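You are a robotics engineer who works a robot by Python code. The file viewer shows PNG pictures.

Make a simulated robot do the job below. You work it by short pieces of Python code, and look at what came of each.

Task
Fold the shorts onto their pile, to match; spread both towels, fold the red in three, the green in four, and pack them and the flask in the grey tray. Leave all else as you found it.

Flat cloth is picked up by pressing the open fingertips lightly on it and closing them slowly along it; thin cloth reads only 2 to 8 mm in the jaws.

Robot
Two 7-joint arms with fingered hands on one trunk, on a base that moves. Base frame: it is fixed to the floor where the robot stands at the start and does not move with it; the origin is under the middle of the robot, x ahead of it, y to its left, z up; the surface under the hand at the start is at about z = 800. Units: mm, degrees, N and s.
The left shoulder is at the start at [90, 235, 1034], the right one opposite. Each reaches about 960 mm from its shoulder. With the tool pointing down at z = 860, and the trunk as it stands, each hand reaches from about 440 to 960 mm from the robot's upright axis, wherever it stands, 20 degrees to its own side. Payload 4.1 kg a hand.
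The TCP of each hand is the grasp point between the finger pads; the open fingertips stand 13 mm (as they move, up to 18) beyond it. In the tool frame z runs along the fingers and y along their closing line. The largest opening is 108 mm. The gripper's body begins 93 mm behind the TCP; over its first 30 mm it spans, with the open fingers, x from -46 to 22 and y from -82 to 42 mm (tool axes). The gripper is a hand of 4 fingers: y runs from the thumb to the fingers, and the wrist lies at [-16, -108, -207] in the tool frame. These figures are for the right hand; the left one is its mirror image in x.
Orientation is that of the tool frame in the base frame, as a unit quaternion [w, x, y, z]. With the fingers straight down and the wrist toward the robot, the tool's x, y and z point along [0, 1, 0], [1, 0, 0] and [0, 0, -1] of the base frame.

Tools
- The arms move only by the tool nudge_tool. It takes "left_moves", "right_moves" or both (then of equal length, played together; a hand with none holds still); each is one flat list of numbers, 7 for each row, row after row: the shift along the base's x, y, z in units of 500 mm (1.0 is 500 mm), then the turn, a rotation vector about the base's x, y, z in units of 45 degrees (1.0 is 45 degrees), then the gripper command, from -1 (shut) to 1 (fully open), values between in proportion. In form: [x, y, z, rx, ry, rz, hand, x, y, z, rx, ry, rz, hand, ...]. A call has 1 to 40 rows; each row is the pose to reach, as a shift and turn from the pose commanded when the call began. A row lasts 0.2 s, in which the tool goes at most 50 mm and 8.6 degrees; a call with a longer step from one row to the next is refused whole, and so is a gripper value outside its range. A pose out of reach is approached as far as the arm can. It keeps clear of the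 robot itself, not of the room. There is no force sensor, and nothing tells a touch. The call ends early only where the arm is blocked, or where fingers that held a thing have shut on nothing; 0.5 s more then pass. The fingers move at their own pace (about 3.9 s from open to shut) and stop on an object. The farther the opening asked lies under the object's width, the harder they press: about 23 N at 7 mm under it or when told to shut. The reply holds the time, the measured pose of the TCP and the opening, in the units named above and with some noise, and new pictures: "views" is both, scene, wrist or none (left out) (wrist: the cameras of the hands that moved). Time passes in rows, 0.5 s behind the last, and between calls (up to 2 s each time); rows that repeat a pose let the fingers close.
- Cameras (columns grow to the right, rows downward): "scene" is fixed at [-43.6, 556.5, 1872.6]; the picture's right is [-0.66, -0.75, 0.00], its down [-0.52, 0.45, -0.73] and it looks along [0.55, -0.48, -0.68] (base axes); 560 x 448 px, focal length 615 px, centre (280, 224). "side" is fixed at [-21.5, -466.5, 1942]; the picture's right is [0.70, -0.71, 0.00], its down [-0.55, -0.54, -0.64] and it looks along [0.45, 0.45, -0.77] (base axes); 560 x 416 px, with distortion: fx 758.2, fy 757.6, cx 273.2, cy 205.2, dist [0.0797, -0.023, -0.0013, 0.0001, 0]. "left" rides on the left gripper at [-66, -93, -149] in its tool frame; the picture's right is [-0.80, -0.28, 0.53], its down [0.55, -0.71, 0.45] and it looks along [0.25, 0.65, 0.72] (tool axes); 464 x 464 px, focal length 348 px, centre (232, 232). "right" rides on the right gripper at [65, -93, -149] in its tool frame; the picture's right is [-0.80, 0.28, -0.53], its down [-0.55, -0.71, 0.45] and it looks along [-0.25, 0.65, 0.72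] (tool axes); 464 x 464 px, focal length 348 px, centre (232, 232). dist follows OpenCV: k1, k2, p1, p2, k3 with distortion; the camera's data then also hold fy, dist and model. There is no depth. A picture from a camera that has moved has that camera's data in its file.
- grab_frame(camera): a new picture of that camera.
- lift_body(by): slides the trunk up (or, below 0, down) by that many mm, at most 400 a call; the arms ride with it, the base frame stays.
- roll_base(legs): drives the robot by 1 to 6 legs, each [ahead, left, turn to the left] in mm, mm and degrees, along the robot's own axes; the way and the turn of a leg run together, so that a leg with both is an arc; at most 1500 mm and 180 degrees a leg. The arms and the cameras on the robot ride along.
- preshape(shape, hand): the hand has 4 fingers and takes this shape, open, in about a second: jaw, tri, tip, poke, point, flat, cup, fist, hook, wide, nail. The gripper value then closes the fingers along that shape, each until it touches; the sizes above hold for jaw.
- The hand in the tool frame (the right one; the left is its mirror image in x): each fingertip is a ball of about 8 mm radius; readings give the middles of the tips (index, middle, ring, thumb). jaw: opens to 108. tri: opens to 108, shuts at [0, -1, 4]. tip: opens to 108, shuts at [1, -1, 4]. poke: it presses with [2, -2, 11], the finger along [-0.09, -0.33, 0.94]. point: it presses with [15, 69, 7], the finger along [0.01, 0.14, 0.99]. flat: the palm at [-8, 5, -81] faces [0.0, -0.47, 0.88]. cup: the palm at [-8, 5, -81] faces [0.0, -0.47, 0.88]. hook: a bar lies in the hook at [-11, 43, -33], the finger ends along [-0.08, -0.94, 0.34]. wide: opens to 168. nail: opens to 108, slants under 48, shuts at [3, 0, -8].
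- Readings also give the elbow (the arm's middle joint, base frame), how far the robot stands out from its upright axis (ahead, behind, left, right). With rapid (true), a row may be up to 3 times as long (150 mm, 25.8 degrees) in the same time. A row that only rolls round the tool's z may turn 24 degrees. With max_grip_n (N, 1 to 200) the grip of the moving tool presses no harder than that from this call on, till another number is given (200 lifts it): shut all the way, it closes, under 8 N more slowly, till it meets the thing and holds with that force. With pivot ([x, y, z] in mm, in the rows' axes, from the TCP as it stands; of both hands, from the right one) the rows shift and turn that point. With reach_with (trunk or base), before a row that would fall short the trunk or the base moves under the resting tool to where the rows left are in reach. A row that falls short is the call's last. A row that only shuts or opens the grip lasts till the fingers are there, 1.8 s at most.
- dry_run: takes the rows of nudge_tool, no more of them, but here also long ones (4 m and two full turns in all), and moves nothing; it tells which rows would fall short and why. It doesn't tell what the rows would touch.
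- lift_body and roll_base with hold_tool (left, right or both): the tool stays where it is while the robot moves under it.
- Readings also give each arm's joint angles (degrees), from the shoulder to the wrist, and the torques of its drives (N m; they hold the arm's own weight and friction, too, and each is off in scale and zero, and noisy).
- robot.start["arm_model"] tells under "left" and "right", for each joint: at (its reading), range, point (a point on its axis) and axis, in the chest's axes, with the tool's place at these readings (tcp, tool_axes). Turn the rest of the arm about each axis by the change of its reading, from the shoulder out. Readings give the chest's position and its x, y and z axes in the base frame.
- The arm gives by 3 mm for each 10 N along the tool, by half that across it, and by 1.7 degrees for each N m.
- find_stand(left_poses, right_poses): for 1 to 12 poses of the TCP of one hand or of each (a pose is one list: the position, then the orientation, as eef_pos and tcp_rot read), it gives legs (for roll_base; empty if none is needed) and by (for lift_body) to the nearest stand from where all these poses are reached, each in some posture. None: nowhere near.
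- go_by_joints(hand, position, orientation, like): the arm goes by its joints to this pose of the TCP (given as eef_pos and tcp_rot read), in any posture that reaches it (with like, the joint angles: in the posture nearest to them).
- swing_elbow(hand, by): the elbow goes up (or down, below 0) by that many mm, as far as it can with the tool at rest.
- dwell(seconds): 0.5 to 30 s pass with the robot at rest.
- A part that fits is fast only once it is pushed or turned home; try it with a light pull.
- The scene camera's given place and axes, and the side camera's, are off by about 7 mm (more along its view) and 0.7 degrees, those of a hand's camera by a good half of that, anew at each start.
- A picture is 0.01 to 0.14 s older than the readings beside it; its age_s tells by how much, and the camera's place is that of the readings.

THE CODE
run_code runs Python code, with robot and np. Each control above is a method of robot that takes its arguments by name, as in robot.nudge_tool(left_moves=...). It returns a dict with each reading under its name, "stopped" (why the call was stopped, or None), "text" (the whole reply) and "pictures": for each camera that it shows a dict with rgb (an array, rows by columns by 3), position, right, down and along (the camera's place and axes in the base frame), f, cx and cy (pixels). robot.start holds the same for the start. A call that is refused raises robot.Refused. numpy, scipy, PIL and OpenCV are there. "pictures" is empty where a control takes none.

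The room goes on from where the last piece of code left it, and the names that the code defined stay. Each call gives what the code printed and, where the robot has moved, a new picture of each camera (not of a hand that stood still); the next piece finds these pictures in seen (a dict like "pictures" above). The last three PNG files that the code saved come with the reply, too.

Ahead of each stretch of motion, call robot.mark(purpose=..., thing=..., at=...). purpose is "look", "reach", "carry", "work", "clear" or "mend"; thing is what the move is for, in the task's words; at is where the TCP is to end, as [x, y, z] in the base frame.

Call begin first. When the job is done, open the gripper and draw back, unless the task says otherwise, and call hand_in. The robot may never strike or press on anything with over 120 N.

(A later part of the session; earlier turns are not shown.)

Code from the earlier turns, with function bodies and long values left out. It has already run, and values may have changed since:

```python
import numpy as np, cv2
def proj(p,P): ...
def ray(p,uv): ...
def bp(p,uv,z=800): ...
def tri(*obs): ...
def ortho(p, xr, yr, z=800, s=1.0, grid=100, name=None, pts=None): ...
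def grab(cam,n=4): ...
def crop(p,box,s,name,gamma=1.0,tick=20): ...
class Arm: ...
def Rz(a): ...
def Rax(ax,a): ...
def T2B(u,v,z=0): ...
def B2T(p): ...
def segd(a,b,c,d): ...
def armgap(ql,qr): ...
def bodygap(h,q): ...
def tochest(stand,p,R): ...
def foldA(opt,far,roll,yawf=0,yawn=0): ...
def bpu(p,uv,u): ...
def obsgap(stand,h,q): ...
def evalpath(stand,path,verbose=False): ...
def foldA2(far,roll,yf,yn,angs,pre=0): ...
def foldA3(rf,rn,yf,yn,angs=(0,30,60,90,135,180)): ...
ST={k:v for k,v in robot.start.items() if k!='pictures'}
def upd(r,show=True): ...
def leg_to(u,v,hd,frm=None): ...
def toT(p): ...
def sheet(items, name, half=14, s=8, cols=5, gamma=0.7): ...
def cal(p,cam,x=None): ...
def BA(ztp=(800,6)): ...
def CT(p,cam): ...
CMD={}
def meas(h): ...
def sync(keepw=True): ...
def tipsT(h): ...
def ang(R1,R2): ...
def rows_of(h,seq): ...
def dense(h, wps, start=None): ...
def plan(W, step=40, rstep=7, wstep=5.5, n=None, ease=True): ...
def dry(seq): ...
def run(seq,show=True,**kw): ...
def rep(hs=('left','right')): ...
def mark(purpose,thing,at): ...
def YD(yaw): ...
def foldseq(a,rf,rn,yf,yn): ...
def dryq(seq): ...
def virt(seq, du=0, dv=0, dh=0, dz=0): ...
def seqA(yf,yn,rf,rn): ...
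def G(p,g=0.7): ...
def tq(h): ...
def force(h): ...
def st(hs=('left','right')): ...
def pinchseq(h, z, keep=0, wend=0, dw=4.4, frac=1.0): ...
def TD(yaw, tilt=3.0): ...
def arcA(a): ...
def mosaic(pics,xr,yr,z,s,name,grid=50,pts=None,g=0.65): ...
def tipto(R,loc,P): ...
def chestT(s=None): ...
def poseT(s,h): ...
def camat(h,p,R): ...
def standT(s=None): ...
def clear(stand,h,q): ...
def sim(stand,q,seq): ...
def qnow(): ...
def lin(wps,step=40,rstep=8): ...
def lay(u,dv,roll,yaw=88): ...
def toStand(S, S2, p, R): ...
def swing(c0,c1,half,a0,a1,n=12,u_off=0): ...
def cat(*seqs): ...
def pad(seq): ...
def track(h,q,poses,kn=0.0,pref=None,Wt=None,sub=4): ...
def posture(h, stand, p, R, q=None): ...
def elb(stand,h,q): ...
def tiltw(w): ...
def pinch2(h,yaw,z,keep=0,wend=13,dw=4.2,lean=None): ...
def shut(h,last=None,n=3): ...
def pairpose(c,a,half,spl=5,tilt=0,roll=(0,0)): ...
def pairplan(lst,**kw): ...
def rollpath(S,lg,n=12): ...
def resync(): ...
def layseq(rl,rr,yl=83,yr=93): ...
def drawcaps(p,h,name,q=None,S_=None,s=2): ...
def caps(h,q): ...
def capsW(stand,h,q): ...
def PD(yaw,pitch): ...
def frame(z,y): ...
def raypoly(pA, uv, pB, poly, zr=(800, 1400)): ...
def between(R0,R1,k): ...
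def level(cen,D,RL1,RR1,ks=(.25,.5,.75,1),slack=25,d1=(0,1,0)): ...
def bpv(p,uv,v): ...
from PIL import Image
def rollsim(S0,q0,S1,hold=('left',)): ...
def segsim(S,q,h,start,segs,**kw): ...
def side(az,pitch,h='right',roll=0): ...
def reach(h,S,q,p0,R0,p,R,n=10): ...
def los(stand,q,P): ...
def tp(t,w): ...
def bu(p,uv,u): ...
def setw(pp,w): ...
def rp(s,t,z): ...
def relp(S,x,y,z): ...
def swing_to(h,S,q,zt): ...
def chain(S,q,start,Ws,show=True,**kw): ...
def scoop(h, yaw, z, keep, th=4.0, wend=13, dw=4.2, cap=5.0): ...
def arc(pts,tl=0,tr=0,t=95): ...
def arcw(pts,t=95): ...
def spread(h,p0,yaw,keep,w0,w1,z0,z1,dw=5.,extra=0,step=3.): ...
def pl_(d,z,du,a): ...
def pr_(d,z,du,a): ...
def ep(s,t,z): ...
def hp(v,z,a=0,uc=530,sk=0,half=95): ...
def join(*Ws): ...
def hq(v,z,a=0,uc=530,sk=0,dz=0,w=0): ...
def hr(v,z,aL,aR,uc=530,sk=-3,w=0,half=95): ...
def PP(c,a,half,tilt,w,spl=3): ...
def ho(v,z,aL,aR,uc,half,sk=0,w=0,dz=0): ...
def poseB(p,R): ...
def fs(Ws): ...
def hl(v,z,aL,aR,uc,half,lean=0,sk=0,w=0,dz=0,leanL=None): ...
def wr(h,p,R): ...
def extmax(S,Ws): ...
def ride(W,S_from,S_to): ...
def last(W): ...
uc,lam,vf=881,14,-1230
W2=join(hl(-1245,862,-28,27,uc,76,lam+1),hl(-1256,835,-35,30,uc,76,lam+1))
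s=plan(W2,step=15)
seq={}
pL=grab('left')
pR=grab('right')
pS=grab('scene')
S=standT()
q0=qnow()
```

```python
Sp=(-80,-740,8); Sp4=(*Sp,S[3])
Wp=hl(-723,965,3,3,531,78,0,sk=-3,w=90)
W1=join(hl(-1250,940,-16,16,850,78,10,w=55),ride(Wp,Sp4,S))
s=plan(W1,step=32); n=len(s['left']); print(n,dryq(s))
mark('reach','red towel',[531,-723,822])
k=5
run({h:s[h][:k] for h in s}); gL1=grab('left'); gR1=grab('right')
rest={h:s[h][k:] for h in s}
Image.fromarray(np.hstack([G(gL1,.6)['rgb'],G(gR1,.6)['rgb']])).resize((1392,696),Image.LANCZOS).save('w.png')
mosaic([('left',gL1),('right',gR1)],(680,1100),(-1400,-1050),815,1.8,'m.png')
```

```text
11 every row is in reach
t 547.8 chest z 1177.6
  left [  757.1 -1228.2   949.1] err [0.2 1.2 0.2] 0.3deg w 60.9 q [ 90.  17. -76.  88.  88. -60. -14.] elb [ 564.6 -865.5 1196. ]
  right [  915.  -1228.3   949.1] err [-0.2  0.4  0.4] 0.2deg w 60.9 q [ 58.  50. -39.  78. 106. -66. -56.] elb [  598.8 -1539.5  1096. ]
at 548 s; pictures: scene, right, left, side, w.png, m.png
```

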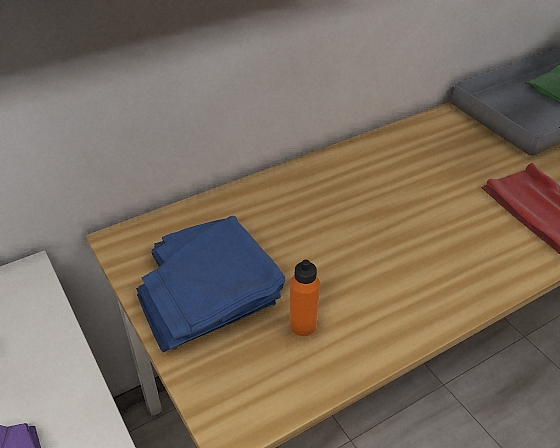

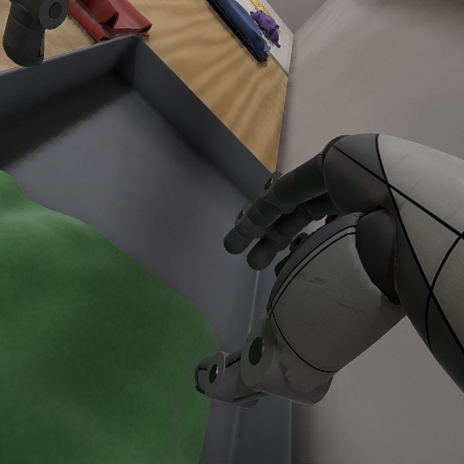

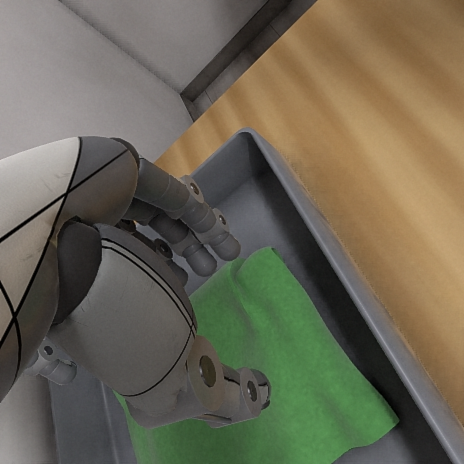

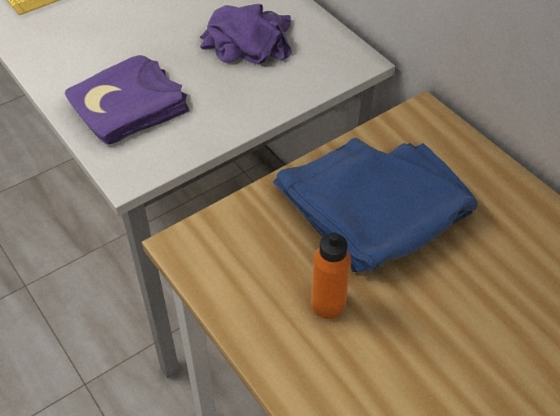

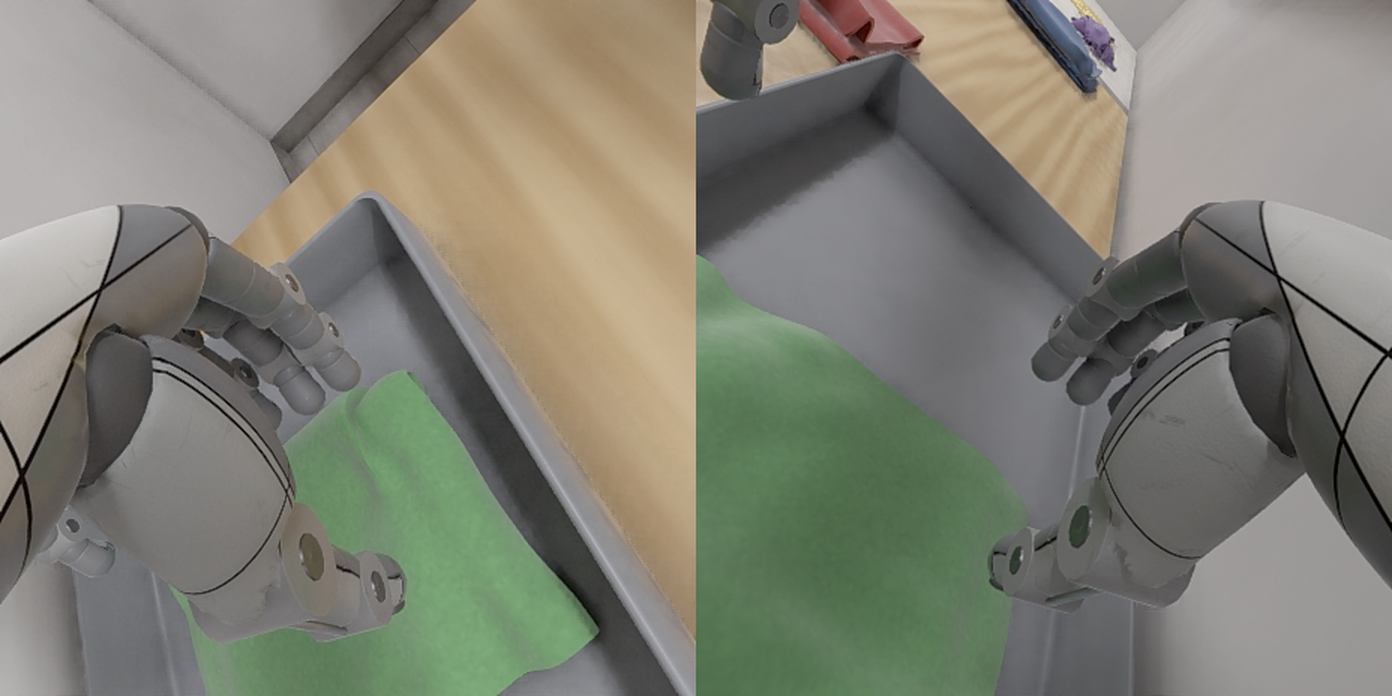

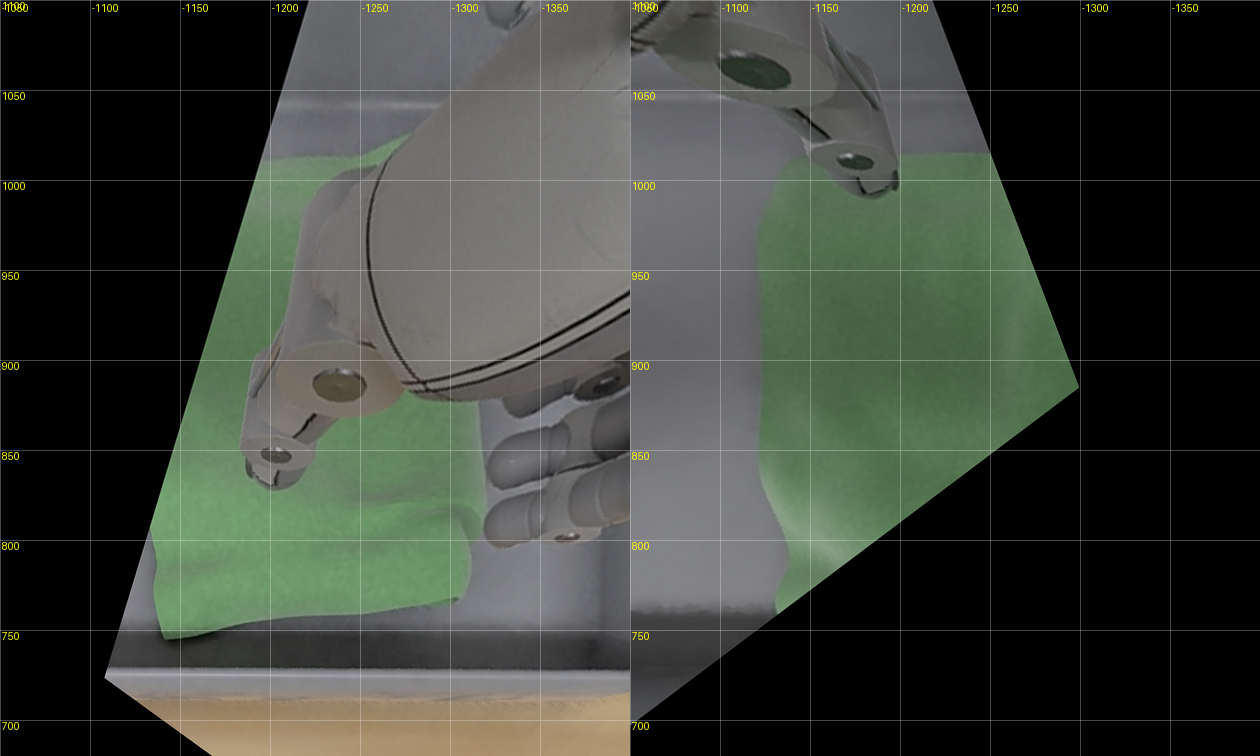

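```python
run(rest)
gL2=grab('left'); gR2=grab('right')
mosaic([('left',gL2),('right',gR2)],(680,1100),(-1420,-800),810,1.3,'m.png')
lg=leg_to(*Sp); print(lg)
r=robot.roll_base(legs=[lg]); upd(r); sync(); print(standT())
pL=grab('left');pR=grab('right'); pS=grab('scene')
Image.fromarray(np.hstack([G(pL,.6)['rgb'],G(pR,.6)['rgb']])).resize((1392,696),Image.LANCZOS).save('w.png')
mosaic([('left',pL),('right',pR)],(340,720),(-850,-540),811,2.2,'n.png')
```

```text
t 550.1 chest z 1179.8
  left [  669.6 -1104.8   964.7] err [-0.   0.4 -0.3] 0.2deg w 92.4 q [ 76.  42. -67. 113.  98. -55. -19.] elb [ 500.4 -694.  1166. ]
  right [  825.1 -1104.6   965.7] err [-0.6  0.9  0.7] 0.3deg w 93.7 q [ 66.  45. -50.  94.  94. -66. -24.] elb [  624.8 -1490.4  1118. ]
[-147.5154649359187, 443.5695177120509, -2.9000000000000057]
t 553.3 stopped None | base [-203.9, -725.6, -2.1] chest z 1179.9
  left T [ 456.9 -731.   965. ] w 92.4 q [76.5, 41.8, -67.3, 113.0, 98.4, -54.7, -19.1]
  right T [ 612.3 -738.4  966. ] w 93.7 q [65.6, 45.0, -50.2, 94.0, 93.8, -66.2, -24.1]
(np.float64(-77.4206579059104), np.float64(-749.7176880195744), 7.700000000000001, 1179.9)
at 553 s; pictures: scene, right, left, side, m.png, w.png, n.png
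```

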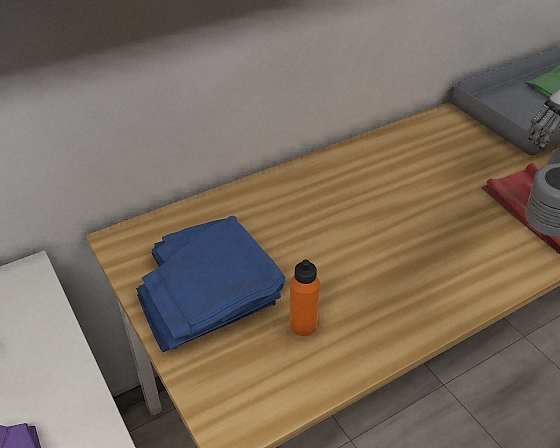

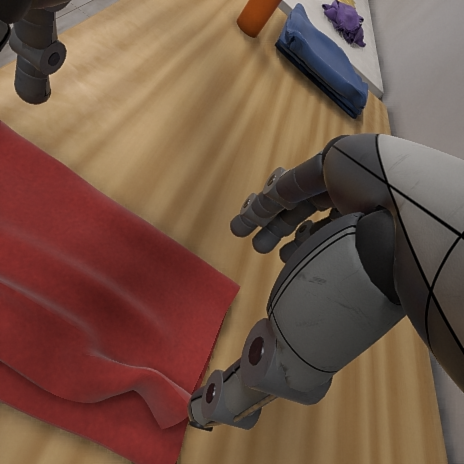

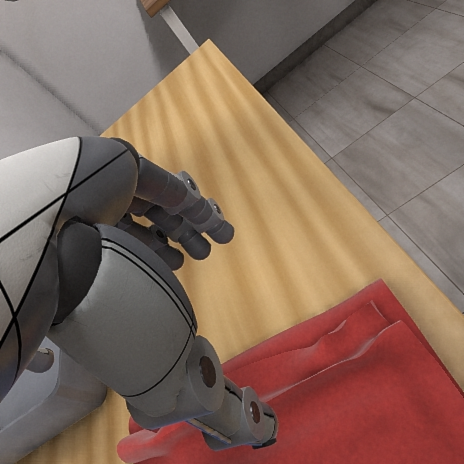

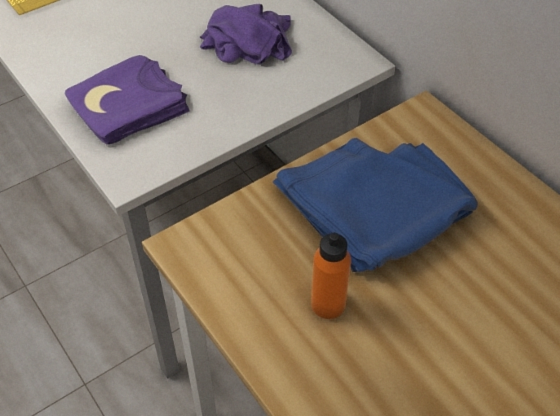

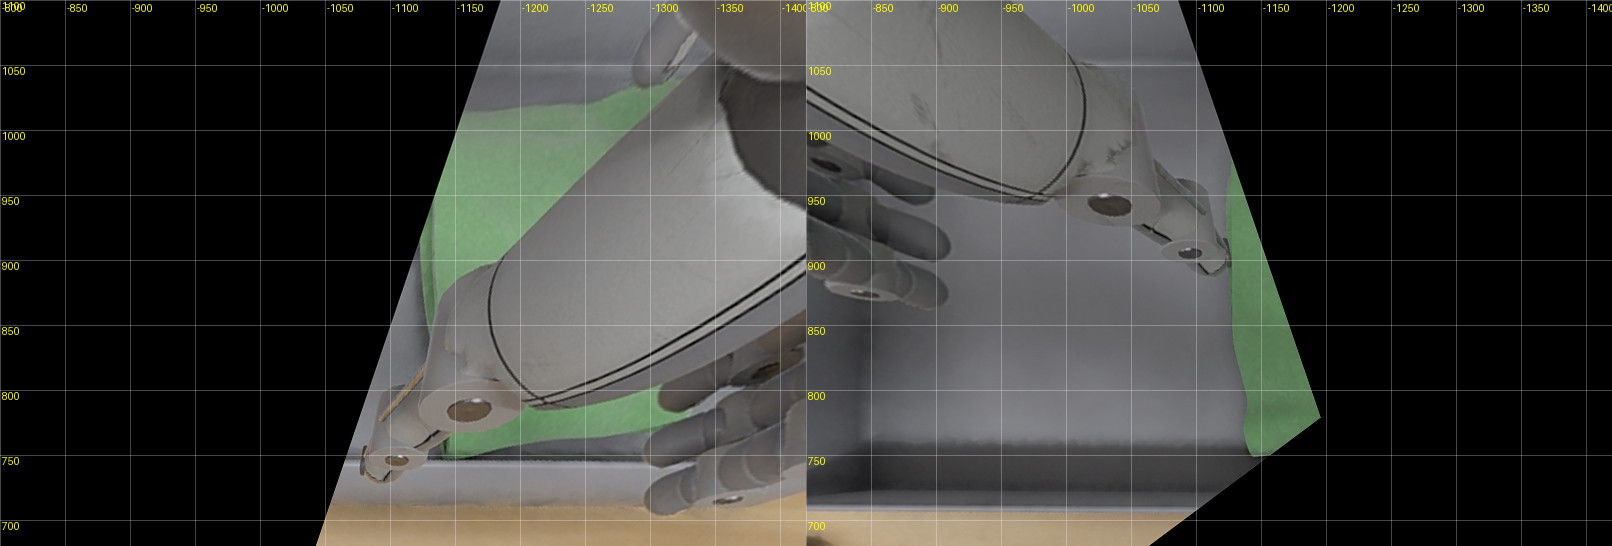

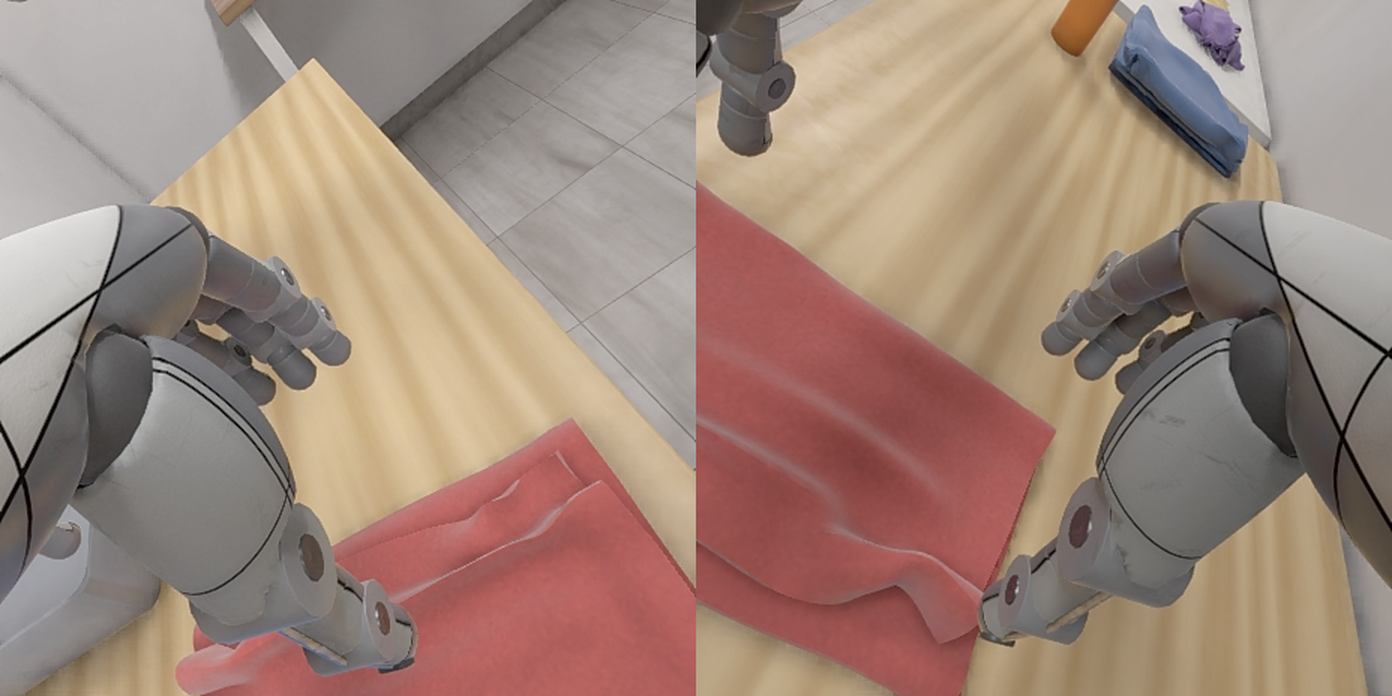

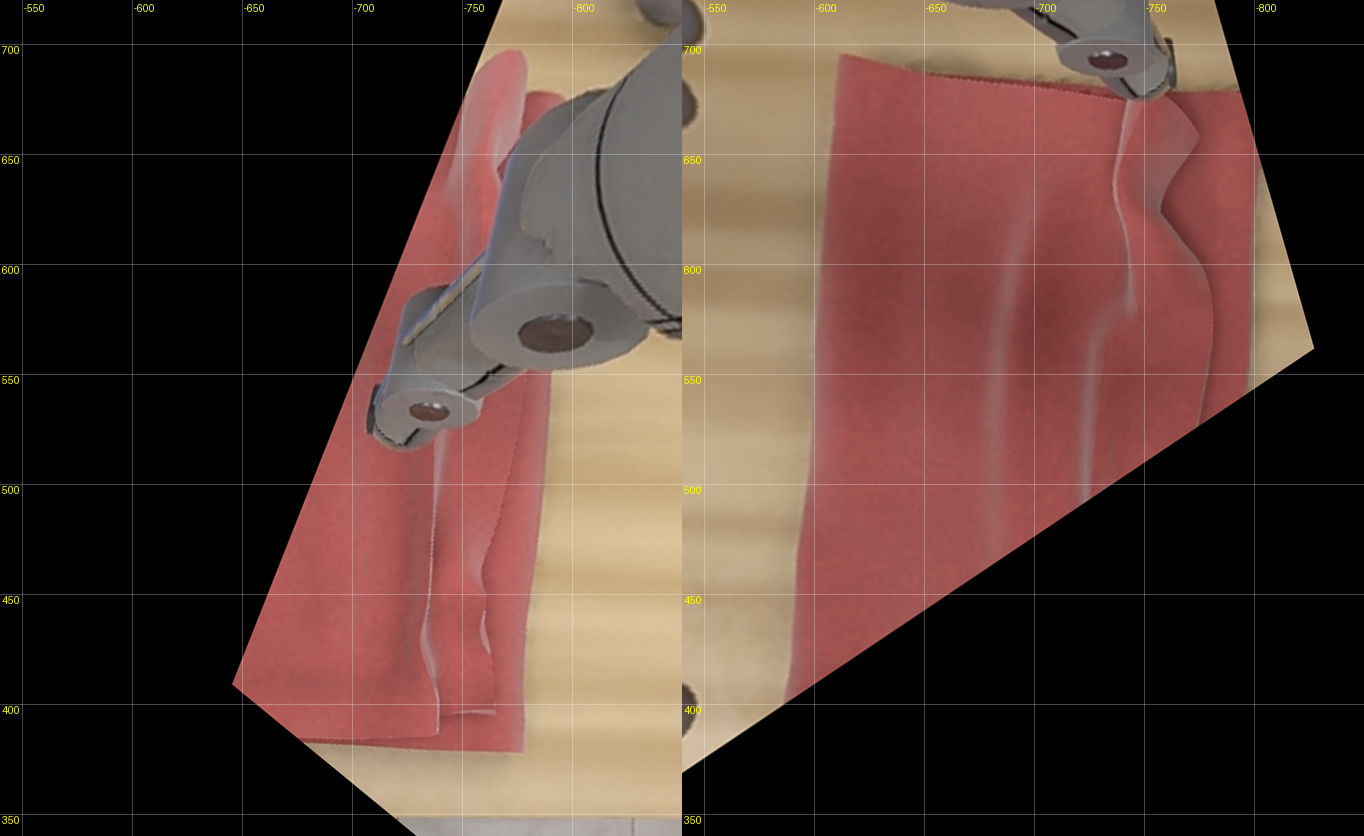

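```python
CMD['left'][2]=CMD['right'][2]=92.
ucR,vR,hfR,skR=521,-704,73.5,-5.5
def RP(z,w,tl=None,dv=0):
    t=tiltw(w) if tl is None else tl
    return hl(vR+dv,z,t,t,ucR,hfR,0,sk=skR,w=w)
S=standT(); q0=qnow()
chain(S,q0,CMD,[RP(845,94),RP(818,94)])
s=plan(RP(842,94),step=35); print(dryq(s)); run(s)
pL=grab('left');pR=grab('right')
Image.fromarray(np.hstack([G(pL,.6)['rgb'],G(pR,.6)['rgb']])).resize((1392,696),Image.LANCZOS).save('w.png')
def tipsT(h):
    p,R=meas(h); return [p+R@np.array(f) for f in ST[h+'_fingertips']]
pts=[t[:2] for h in('left','right') for t in tipsT(h)]
print(np.round([t for h in('left','right') for t in tipsT(h)]))
mosaic([('left',pL),('right',pR)],(340,720),(-850,-540),811,2.2,'n.png',pts=pts)
```

```text
5 {'err': 0, 'table': 97, 'arms': 65, 'body': 308, 'flask': 378, 'ext': 593} [([66, 41, -73, 110, 92, -51, -29], [291, -299, 1099]), ([58, 39, -57, 92, 82, -58, -22], [381, -1091, 1053])]
     1 {'err': 0, 'table': 70, 'arms': 65, 'body': 311, 'flask': 379, 'ext': 600} [([64, 40, -74, 108, 90, -50, -31], [288, -303, 1083]), ([56, 37, -58, 90, 81, -56, -24], [376, -1086, 1040])]
every row is in reach
t 555.3 chest z 1180.0
  left [ 447.9 -697.   841.8] err [ 0.  -0.1 -0.2] 0.3deg w 96.0 q [ 66.  41. -74. 110.  92. -51. -29.] elb [ 288.  -298.3 1101. ]
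  right [ 595.  -711.7  841.5] err [ 0.9 -0.7 -0.5] 0.3deg w 94.9 q [ 58.  39. -56.  93.  82. -58. -22.] elb [  379.6 -1093.3  1051. ]
[[ 434. -750.  839.]
 [ 452. -751.  838.]
 [ 470. -754.  842.]
 [ 459. -644.  838.]
 [ 592. -657.  838.]
 [ 609. -658.  839.]
 [ 628. -659.  843.]
 [ 596. -766.  837.]]
at 555 s; pictures: scene, right, left, side, w.png, n.png
```

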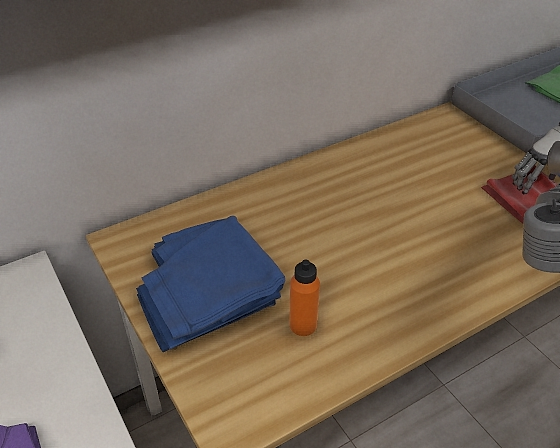

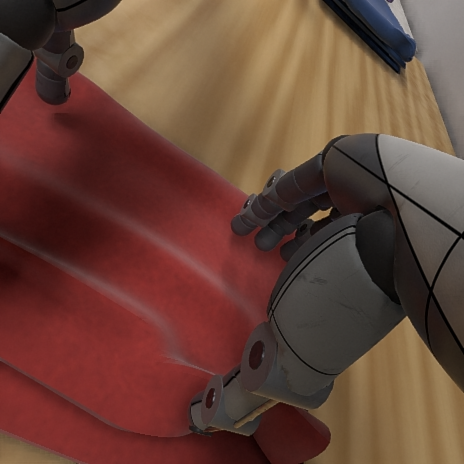

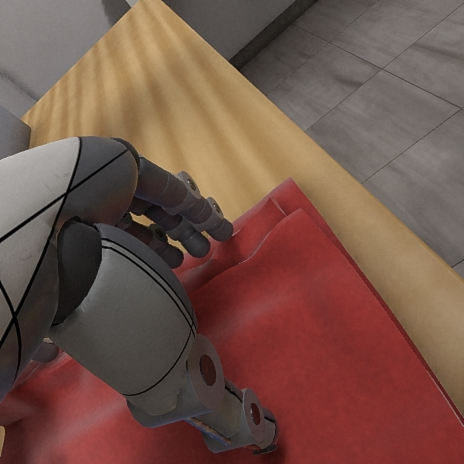

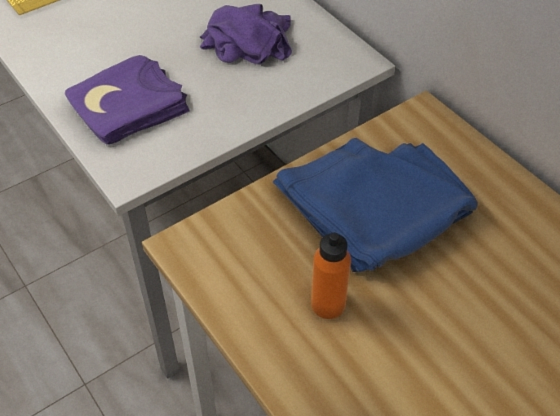

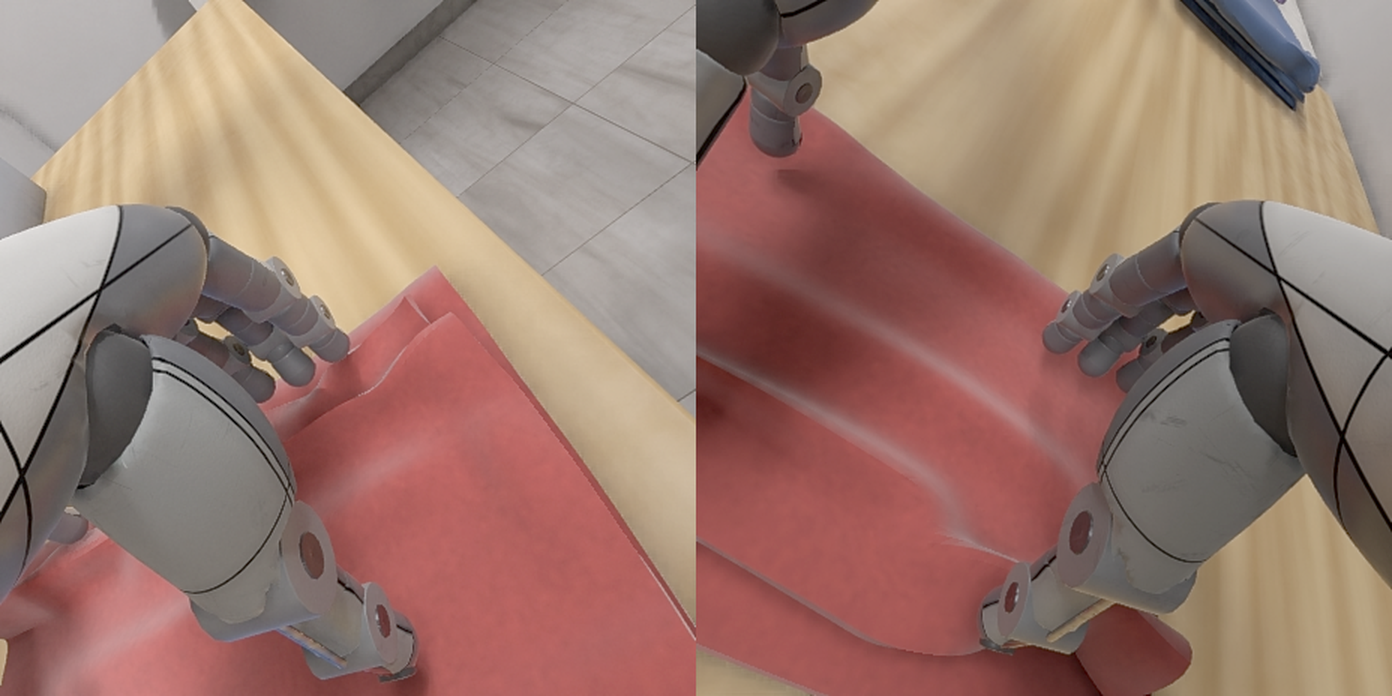

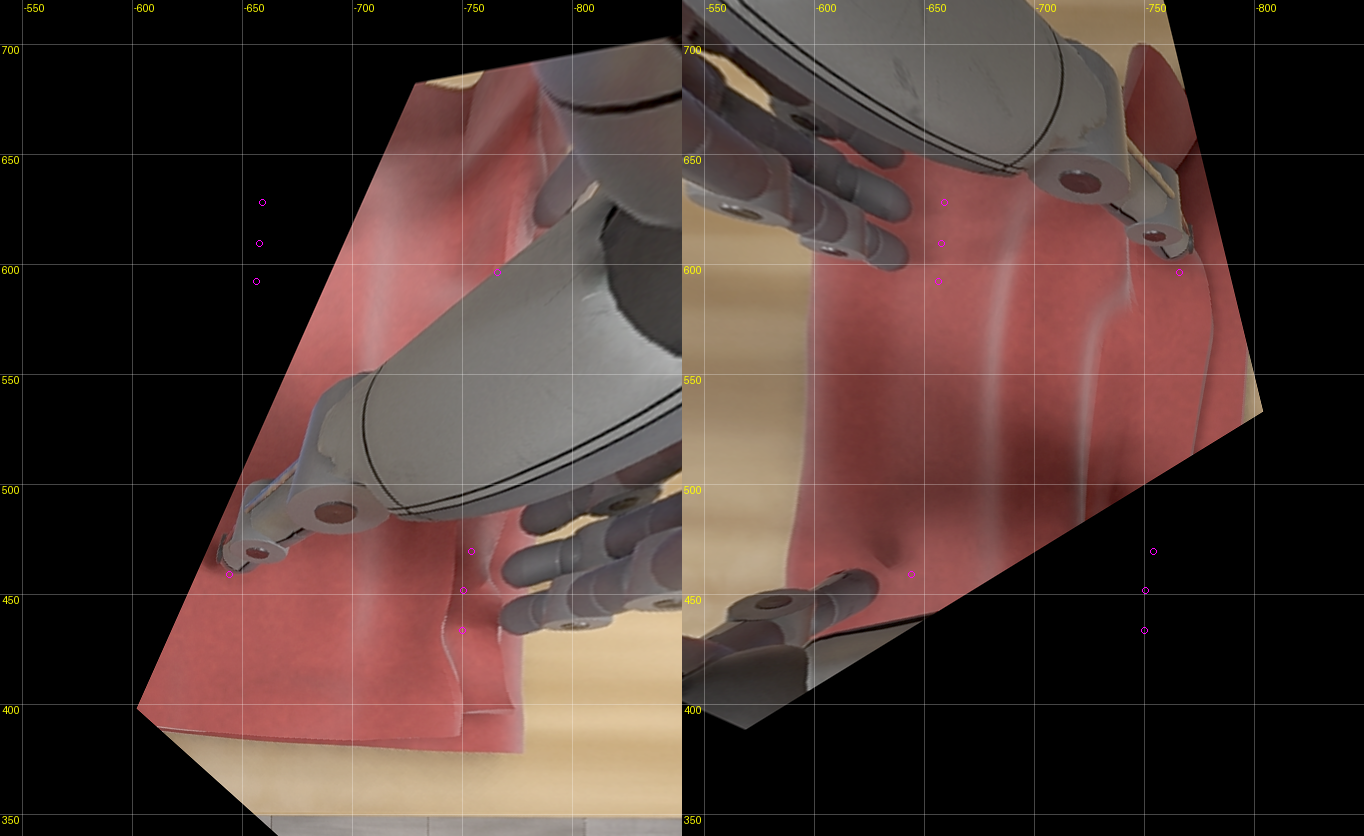

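```python
st()
s=plan(RP(818.5,94),step=10); run(s,show=False); st()
```

```text
left cmd z 842.0 err [ 0.  -0.1 -0.2] w 96.0 tipz [4.4, 5.2, 0.7, 2.6] F [-0.6  8.5 36.9]
  right cmd z 842.0 err [ 0.9 -0.7 -0.5] w 94.9 tipz [4.7, 4.2, -0.3, 2.6] F [-2.1 -7.9 39.7]
  left cmd z 818.5 err [-0.3 -0.7  2.6] w 93.7 tipz [5.4, 4.0, 1.5, 3.4] F [ 0.2  7.2 30.2]
  right cmd z 818.5 err [ 1.4 -0.8  2.5] w 93.7 tipz [3.9, 4.2, -0.3, 1.7] F [-1.1 -7.  32.4]
at 557 s; pictures: scene, right, left, side
```

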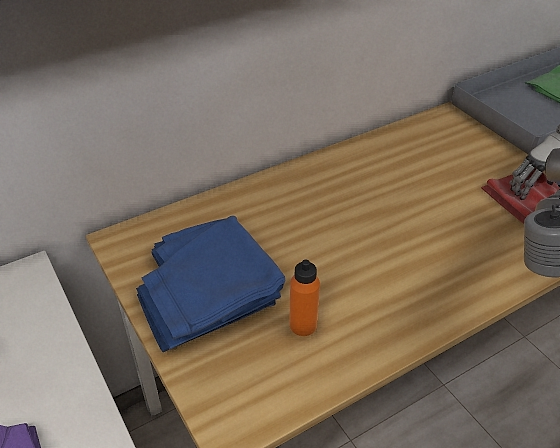

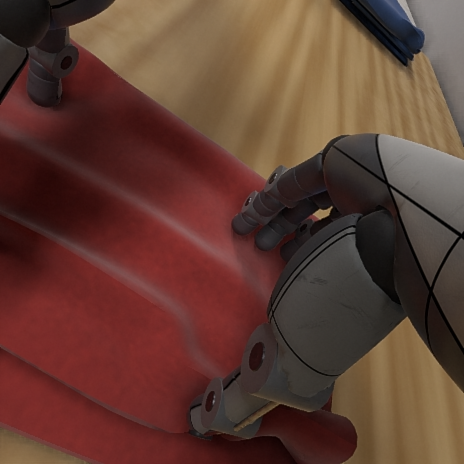

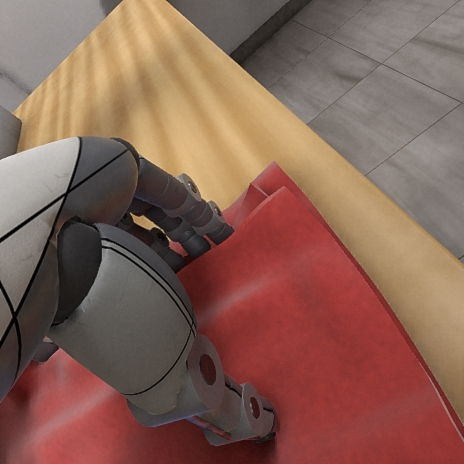

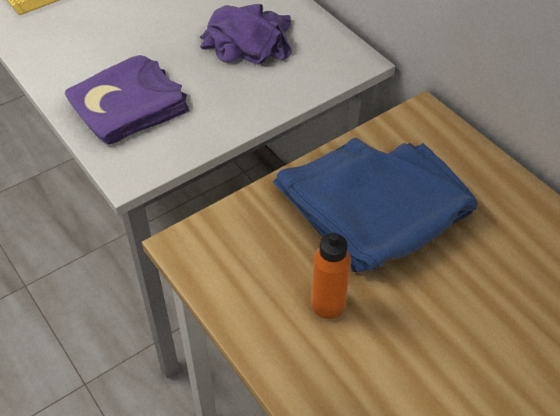

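```python
seq={}
for h,yaw in(('left',skR-90),('right',skR+90)):
    rows=pinch2(h,yaw,818.5,0,wend=18); p,R,w=rows[-1]
    seq[h]=rows+[(p,R,13)]+shut(h,rows[-1],2)
print(len(seq['left']))
run(seq,show=False); st()
pL=grab('left');pR=grab('right'); pS=grab('scene')
Image.fromarray(np.hstack([G(pL,.6)['rgb'],G(pR,.6)['rgb']])).resize((1392,696),Image.LANCZOS).save('w.png')
crop(pS,(460,130,560,270),7,'a.png',0.6)
```

```text
23
  left cmd z 817.2 err [ 0.2 -0.7  3.1] w 18.9 tipz [3.2, 3.8, 0.5, 0.4] F [-0.4  8.2 28. ]
  right cmd z 817.2 err [0.1 0.2 3.6] w 20.6 tipz [3.6, 4.6, 1.8, 1.8] F [ -0.  -10.   30.8]
at 563 s; pictures: scene, right, left, side, w.png, a.png
```

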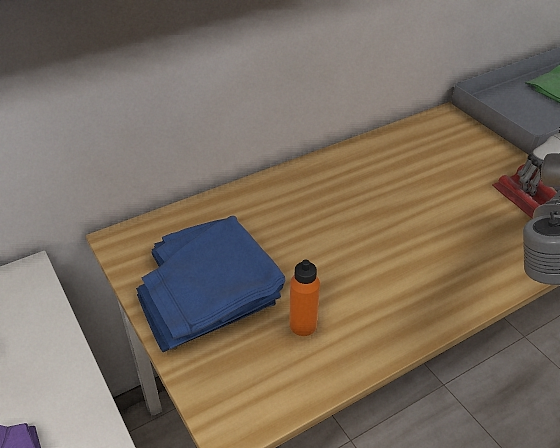

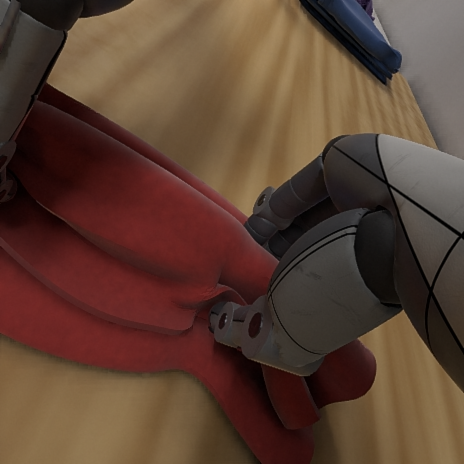

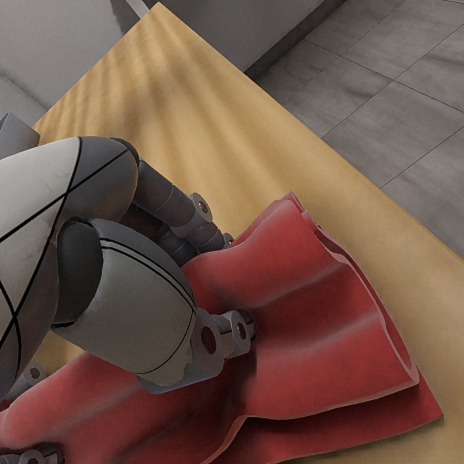

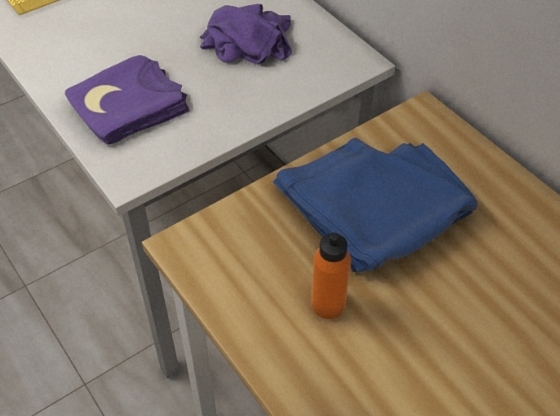

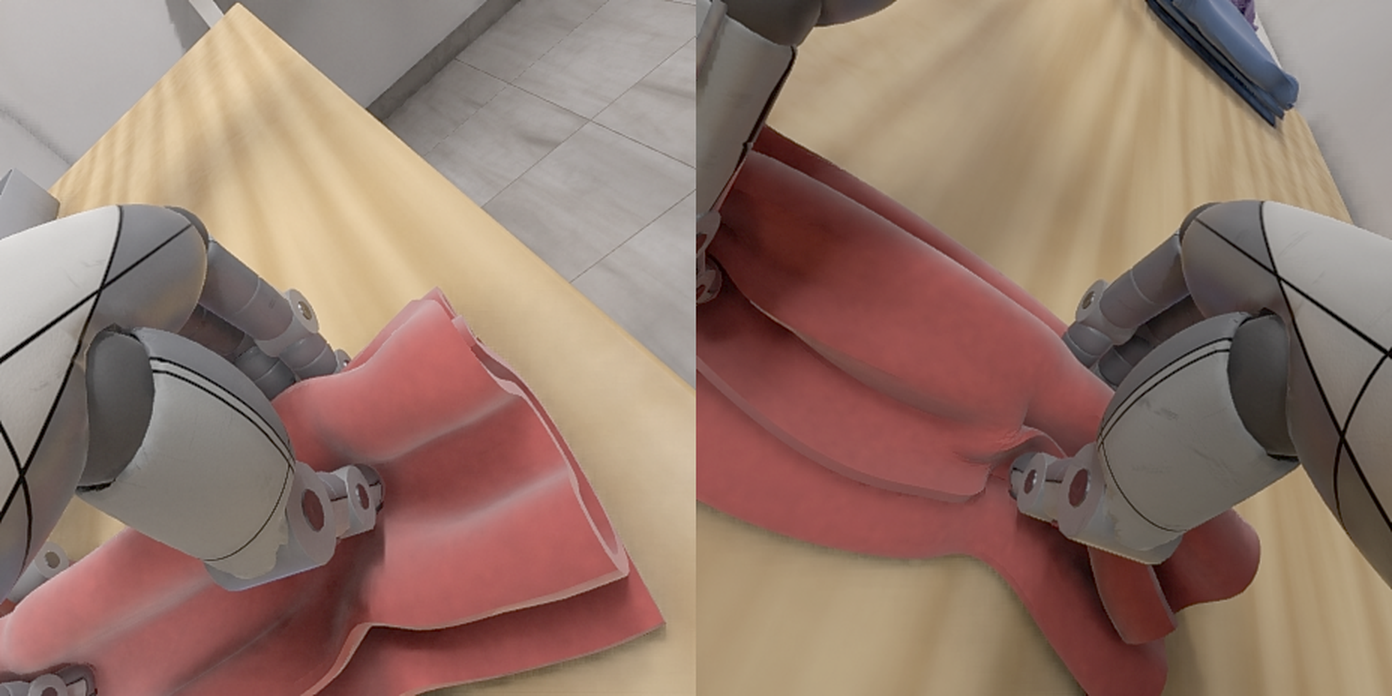

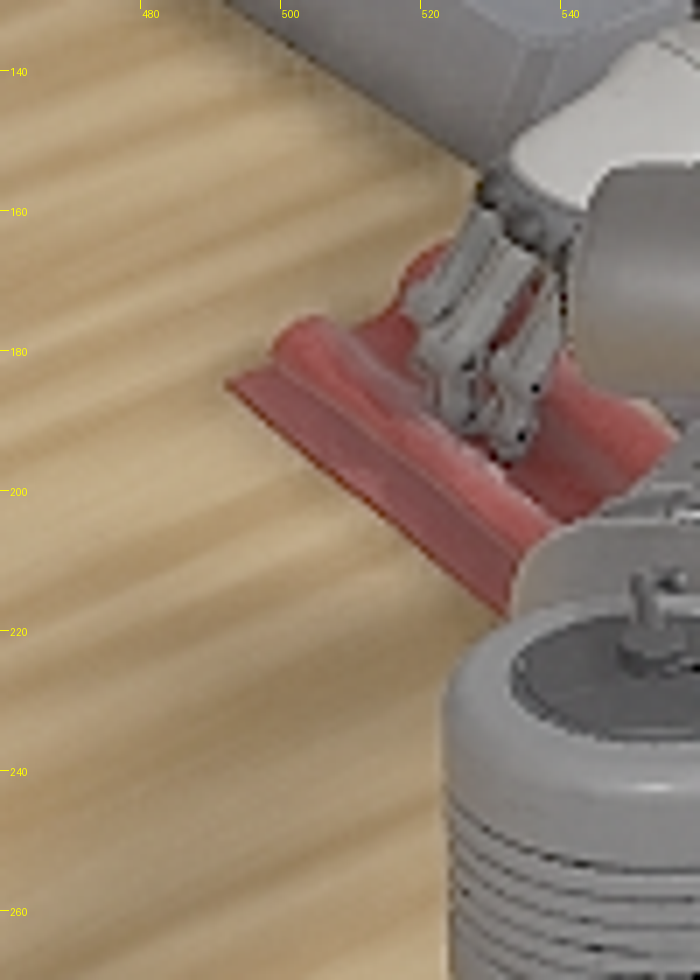

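```python
mark('carry','red towel',[880,-1020,826])
s=plan(hl(vR,895,4,4,ucR+2,hfR,0,sk=skR),step=18); run(s,show=False); st()
pL=grab('left');pR=grab('right'); pS=grab('scene')
Image.fromarray(np.hstack([G(pL,.6)['rgb'],G(pR,.6)['rgb']])).resize((1392,696),Image.LANCZOS).save('w.png')
crop(pS,(460,110,560,250),7,'a.png',0.6)
```

```text
left cmd z 895.0 err [ 0.4 -0.2 -0.2] w 15.1 tipz [3.2, 3.9, 1.1, 0.9] F [-2.5  7.5 35.3]
  right cmd z 895.0 err [ 0.6 -0.8 -1.1] w 19.7 tipz [3.6, 4.2, 0.4, 1.8] F [-0.9 -8.8 39.1]
at 565 s; pictures: scene, right, left, side, w.png, a.png
```

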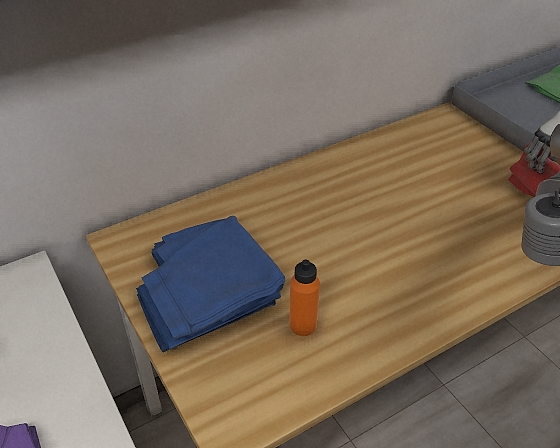

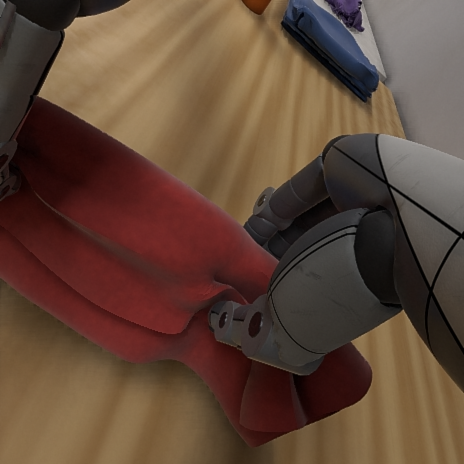

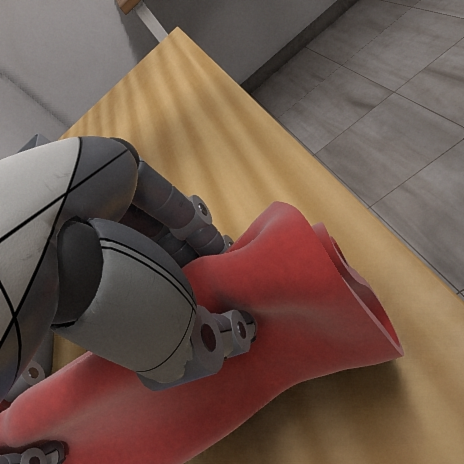

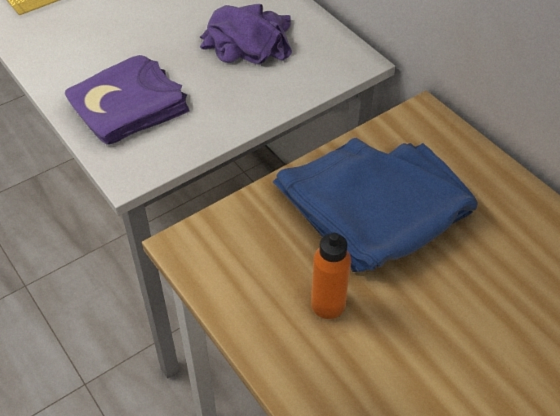

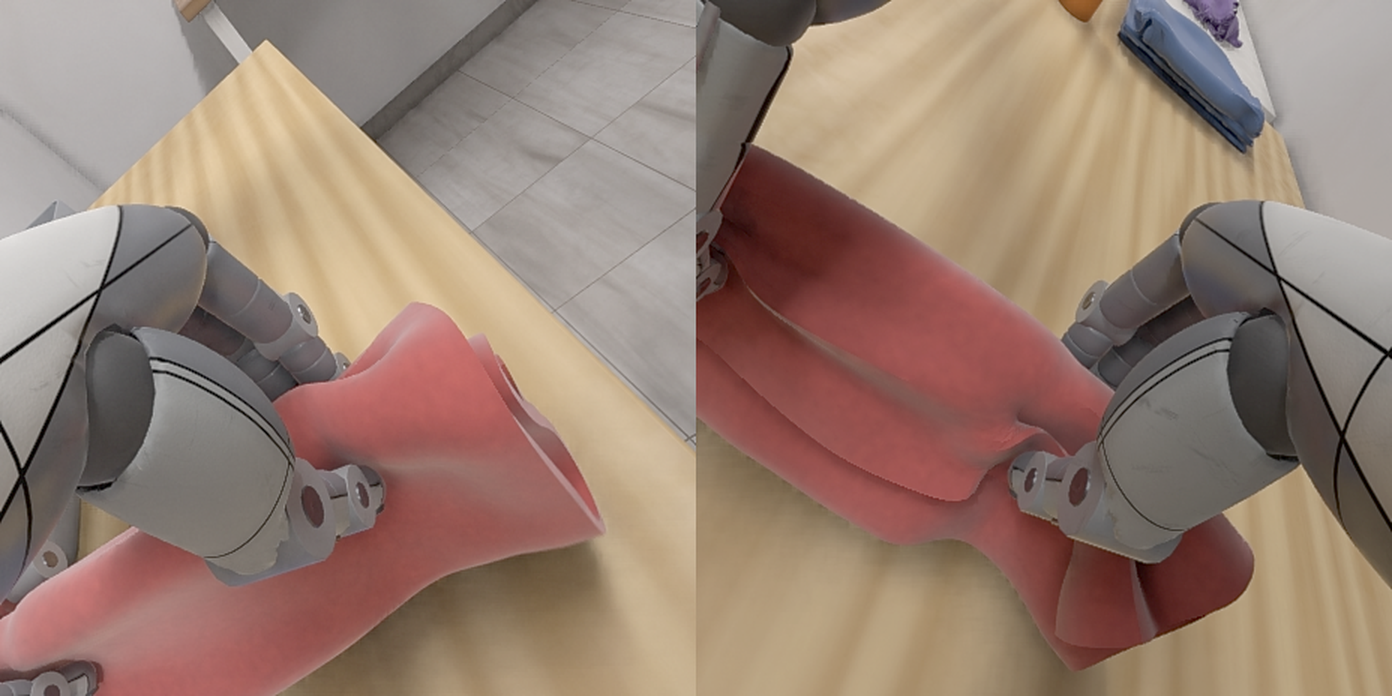

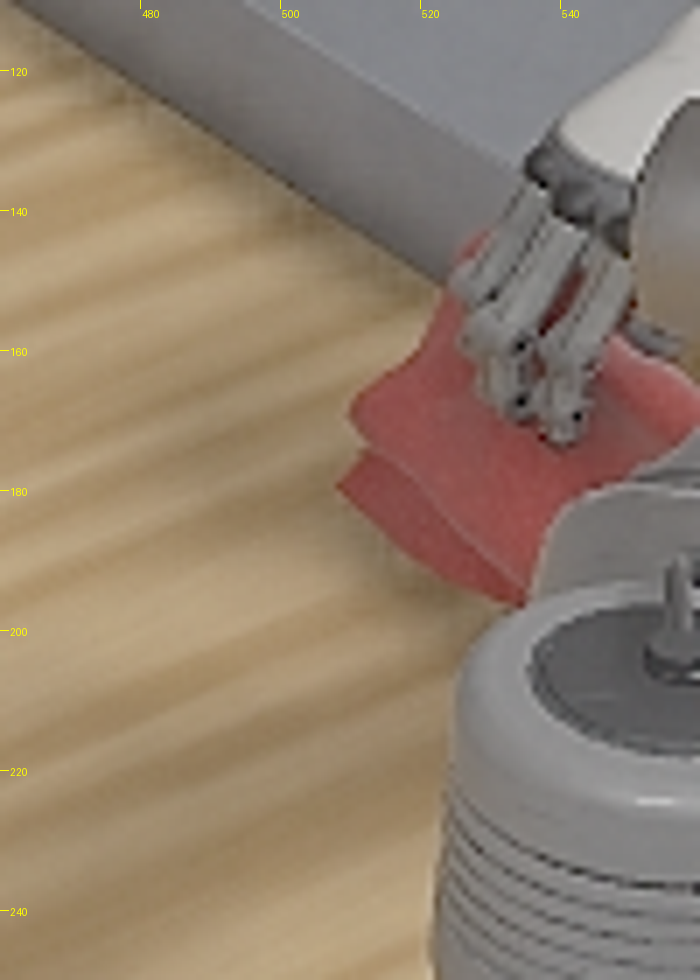

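```python
S=standT(); q0=qnow(); St4=(148,-1000,17,S[3]); ucT=877; skT=-1.8
def RT(v,z,aL=3,aR=3,w=0): return hl(v,z,aL,aR,ucT,hfR,0,sk=skT,w=w)
Wh=RT(-975,985)
W1=join(hl(vR+12,955,4,4,ucR+45,hfR,0,sk=skR-3),ride(Wh,St4,S)); print([W1[h][-1][0].round() for h in W1])
q,_=chain(S,q0,CMD,[W1],step=28)
q,_=chain(St4,q,last(Wh),[join(RT(-980,900),RT(-1035,862)),RT(-1005,824),RT(-1005,824,w=94)],step=25)
s=plan(W1,step=28); d=dryq(s); print(d)
if d.startswith('every'):
    run(s)
    lg=leg_to(*St4[:3]); print(lg,[np.round(x) for x in rollpath(standT(),lg,4)])
    r=robot.roll_base(legs=[lg]); upd(r); sync(); print(standT())
    pL=grab('left');pR=grab('right'); pS=grab('scene')
    Image.fromarray(np.hstack([G(pL,.6)['rgb'],G(pR,.6)['rgb']])).resize((1392,696),Image.LANCZOS).save('w.png')
    crop(pS,(440,0,560,170),6,'a.png',0.6)
    mosaic([('left',pL),('right',pR)],(680,1100),(-1420,-800),806,1.3,'m.png')
```

```text
[array([ 574., -830.,  985.]), array([ 718., -858.,  985.])]
     11 {'err': 0, 'table': 159, 'arms': 69, 'body': 301, 'flask': 378, 'ext': 667} [([85, 17, -62, 69, 109, -69, -46], [365, -479, 1173]), ([69, 46, -45, 68, 100, -73, -41], [397, -1112, 1143])]
     8 {'err': 0, 'table': 114, 'arms': 69, 'body': 255, 'flask': 666, 'ext': 690} [([78, 5, -65, 58, 102, -63, -51], [539, -726, 1104]), ([58, 46, -45, 65, 99, -68, -53], [654, -1307, 1083])]
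     2 {'err': 0, 'table': 76, 'arms': 69, 'body': 256, 'flask': 698, 'ext': 692} [([74, 6, -66, 57, 101, -62, -55], [531, -712, 1082]), ([58, 41, -46, 60, 97, -65, -55], [656, -1277, 1065])]
     19 {'err': 0, 'table': 76, 'arms': 69, 'body': 252, 'flask': 697, 'ext': 692} [([73, 5, -63, 57, 98, -64, -55], [529, -714, 1074]), ([57, 40, -45, 60, 96, -66, -54], [655, -1276, 1062])]
every row is in reach
t 567.9 chest z 1180.2
  left [ 574.6 -830.3  984.9] err [ 0.9 -0.6 -0.1] 0.2deg w 14.9 q [ 86.  18. -63.  70. 110. -68. -45.] elb [ 362.2 -475.3 1178. ]
  right [ 719.5 -859.8  985. ] err [ 1.6 -1.5 -0. ] 0.4deg w 18.9 q [ 69.  47. -46.  70. 100. -73. -41.] elb [  395.2 -1119.1  1145. ]
[166.85180410103115, -293.1258145937776, 9.300000000000011] [array([ -25., -816.,   10., 1180.]), array([  30., -879.,   12., 1180.]), array([  88., -941.,   15., 1180.]), array([  148., -1000.,    17.,  1180.])]
t 571.1 stopped None | base [-20.8, -1010.1, 7.6] chest z 1180.2
  left T [ 805.9 -970.2  985.1] w 14.7 q [85.5, 17.6, -62.7, 70.3, 109.7, -68.1, -45.1]
  right T [ 953.7 -976.4  984.8] w 18.7 q [68.6, 47.1, -45.6, 70.2, 100.1, -72.6, -40.2]
(np.float64(151.4321308191529), np.float64(-998.9008758408268), 17.4, 1180.2)
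at 573 s; pictures: scene, right, left, side, w.png, a.png, m.png
```

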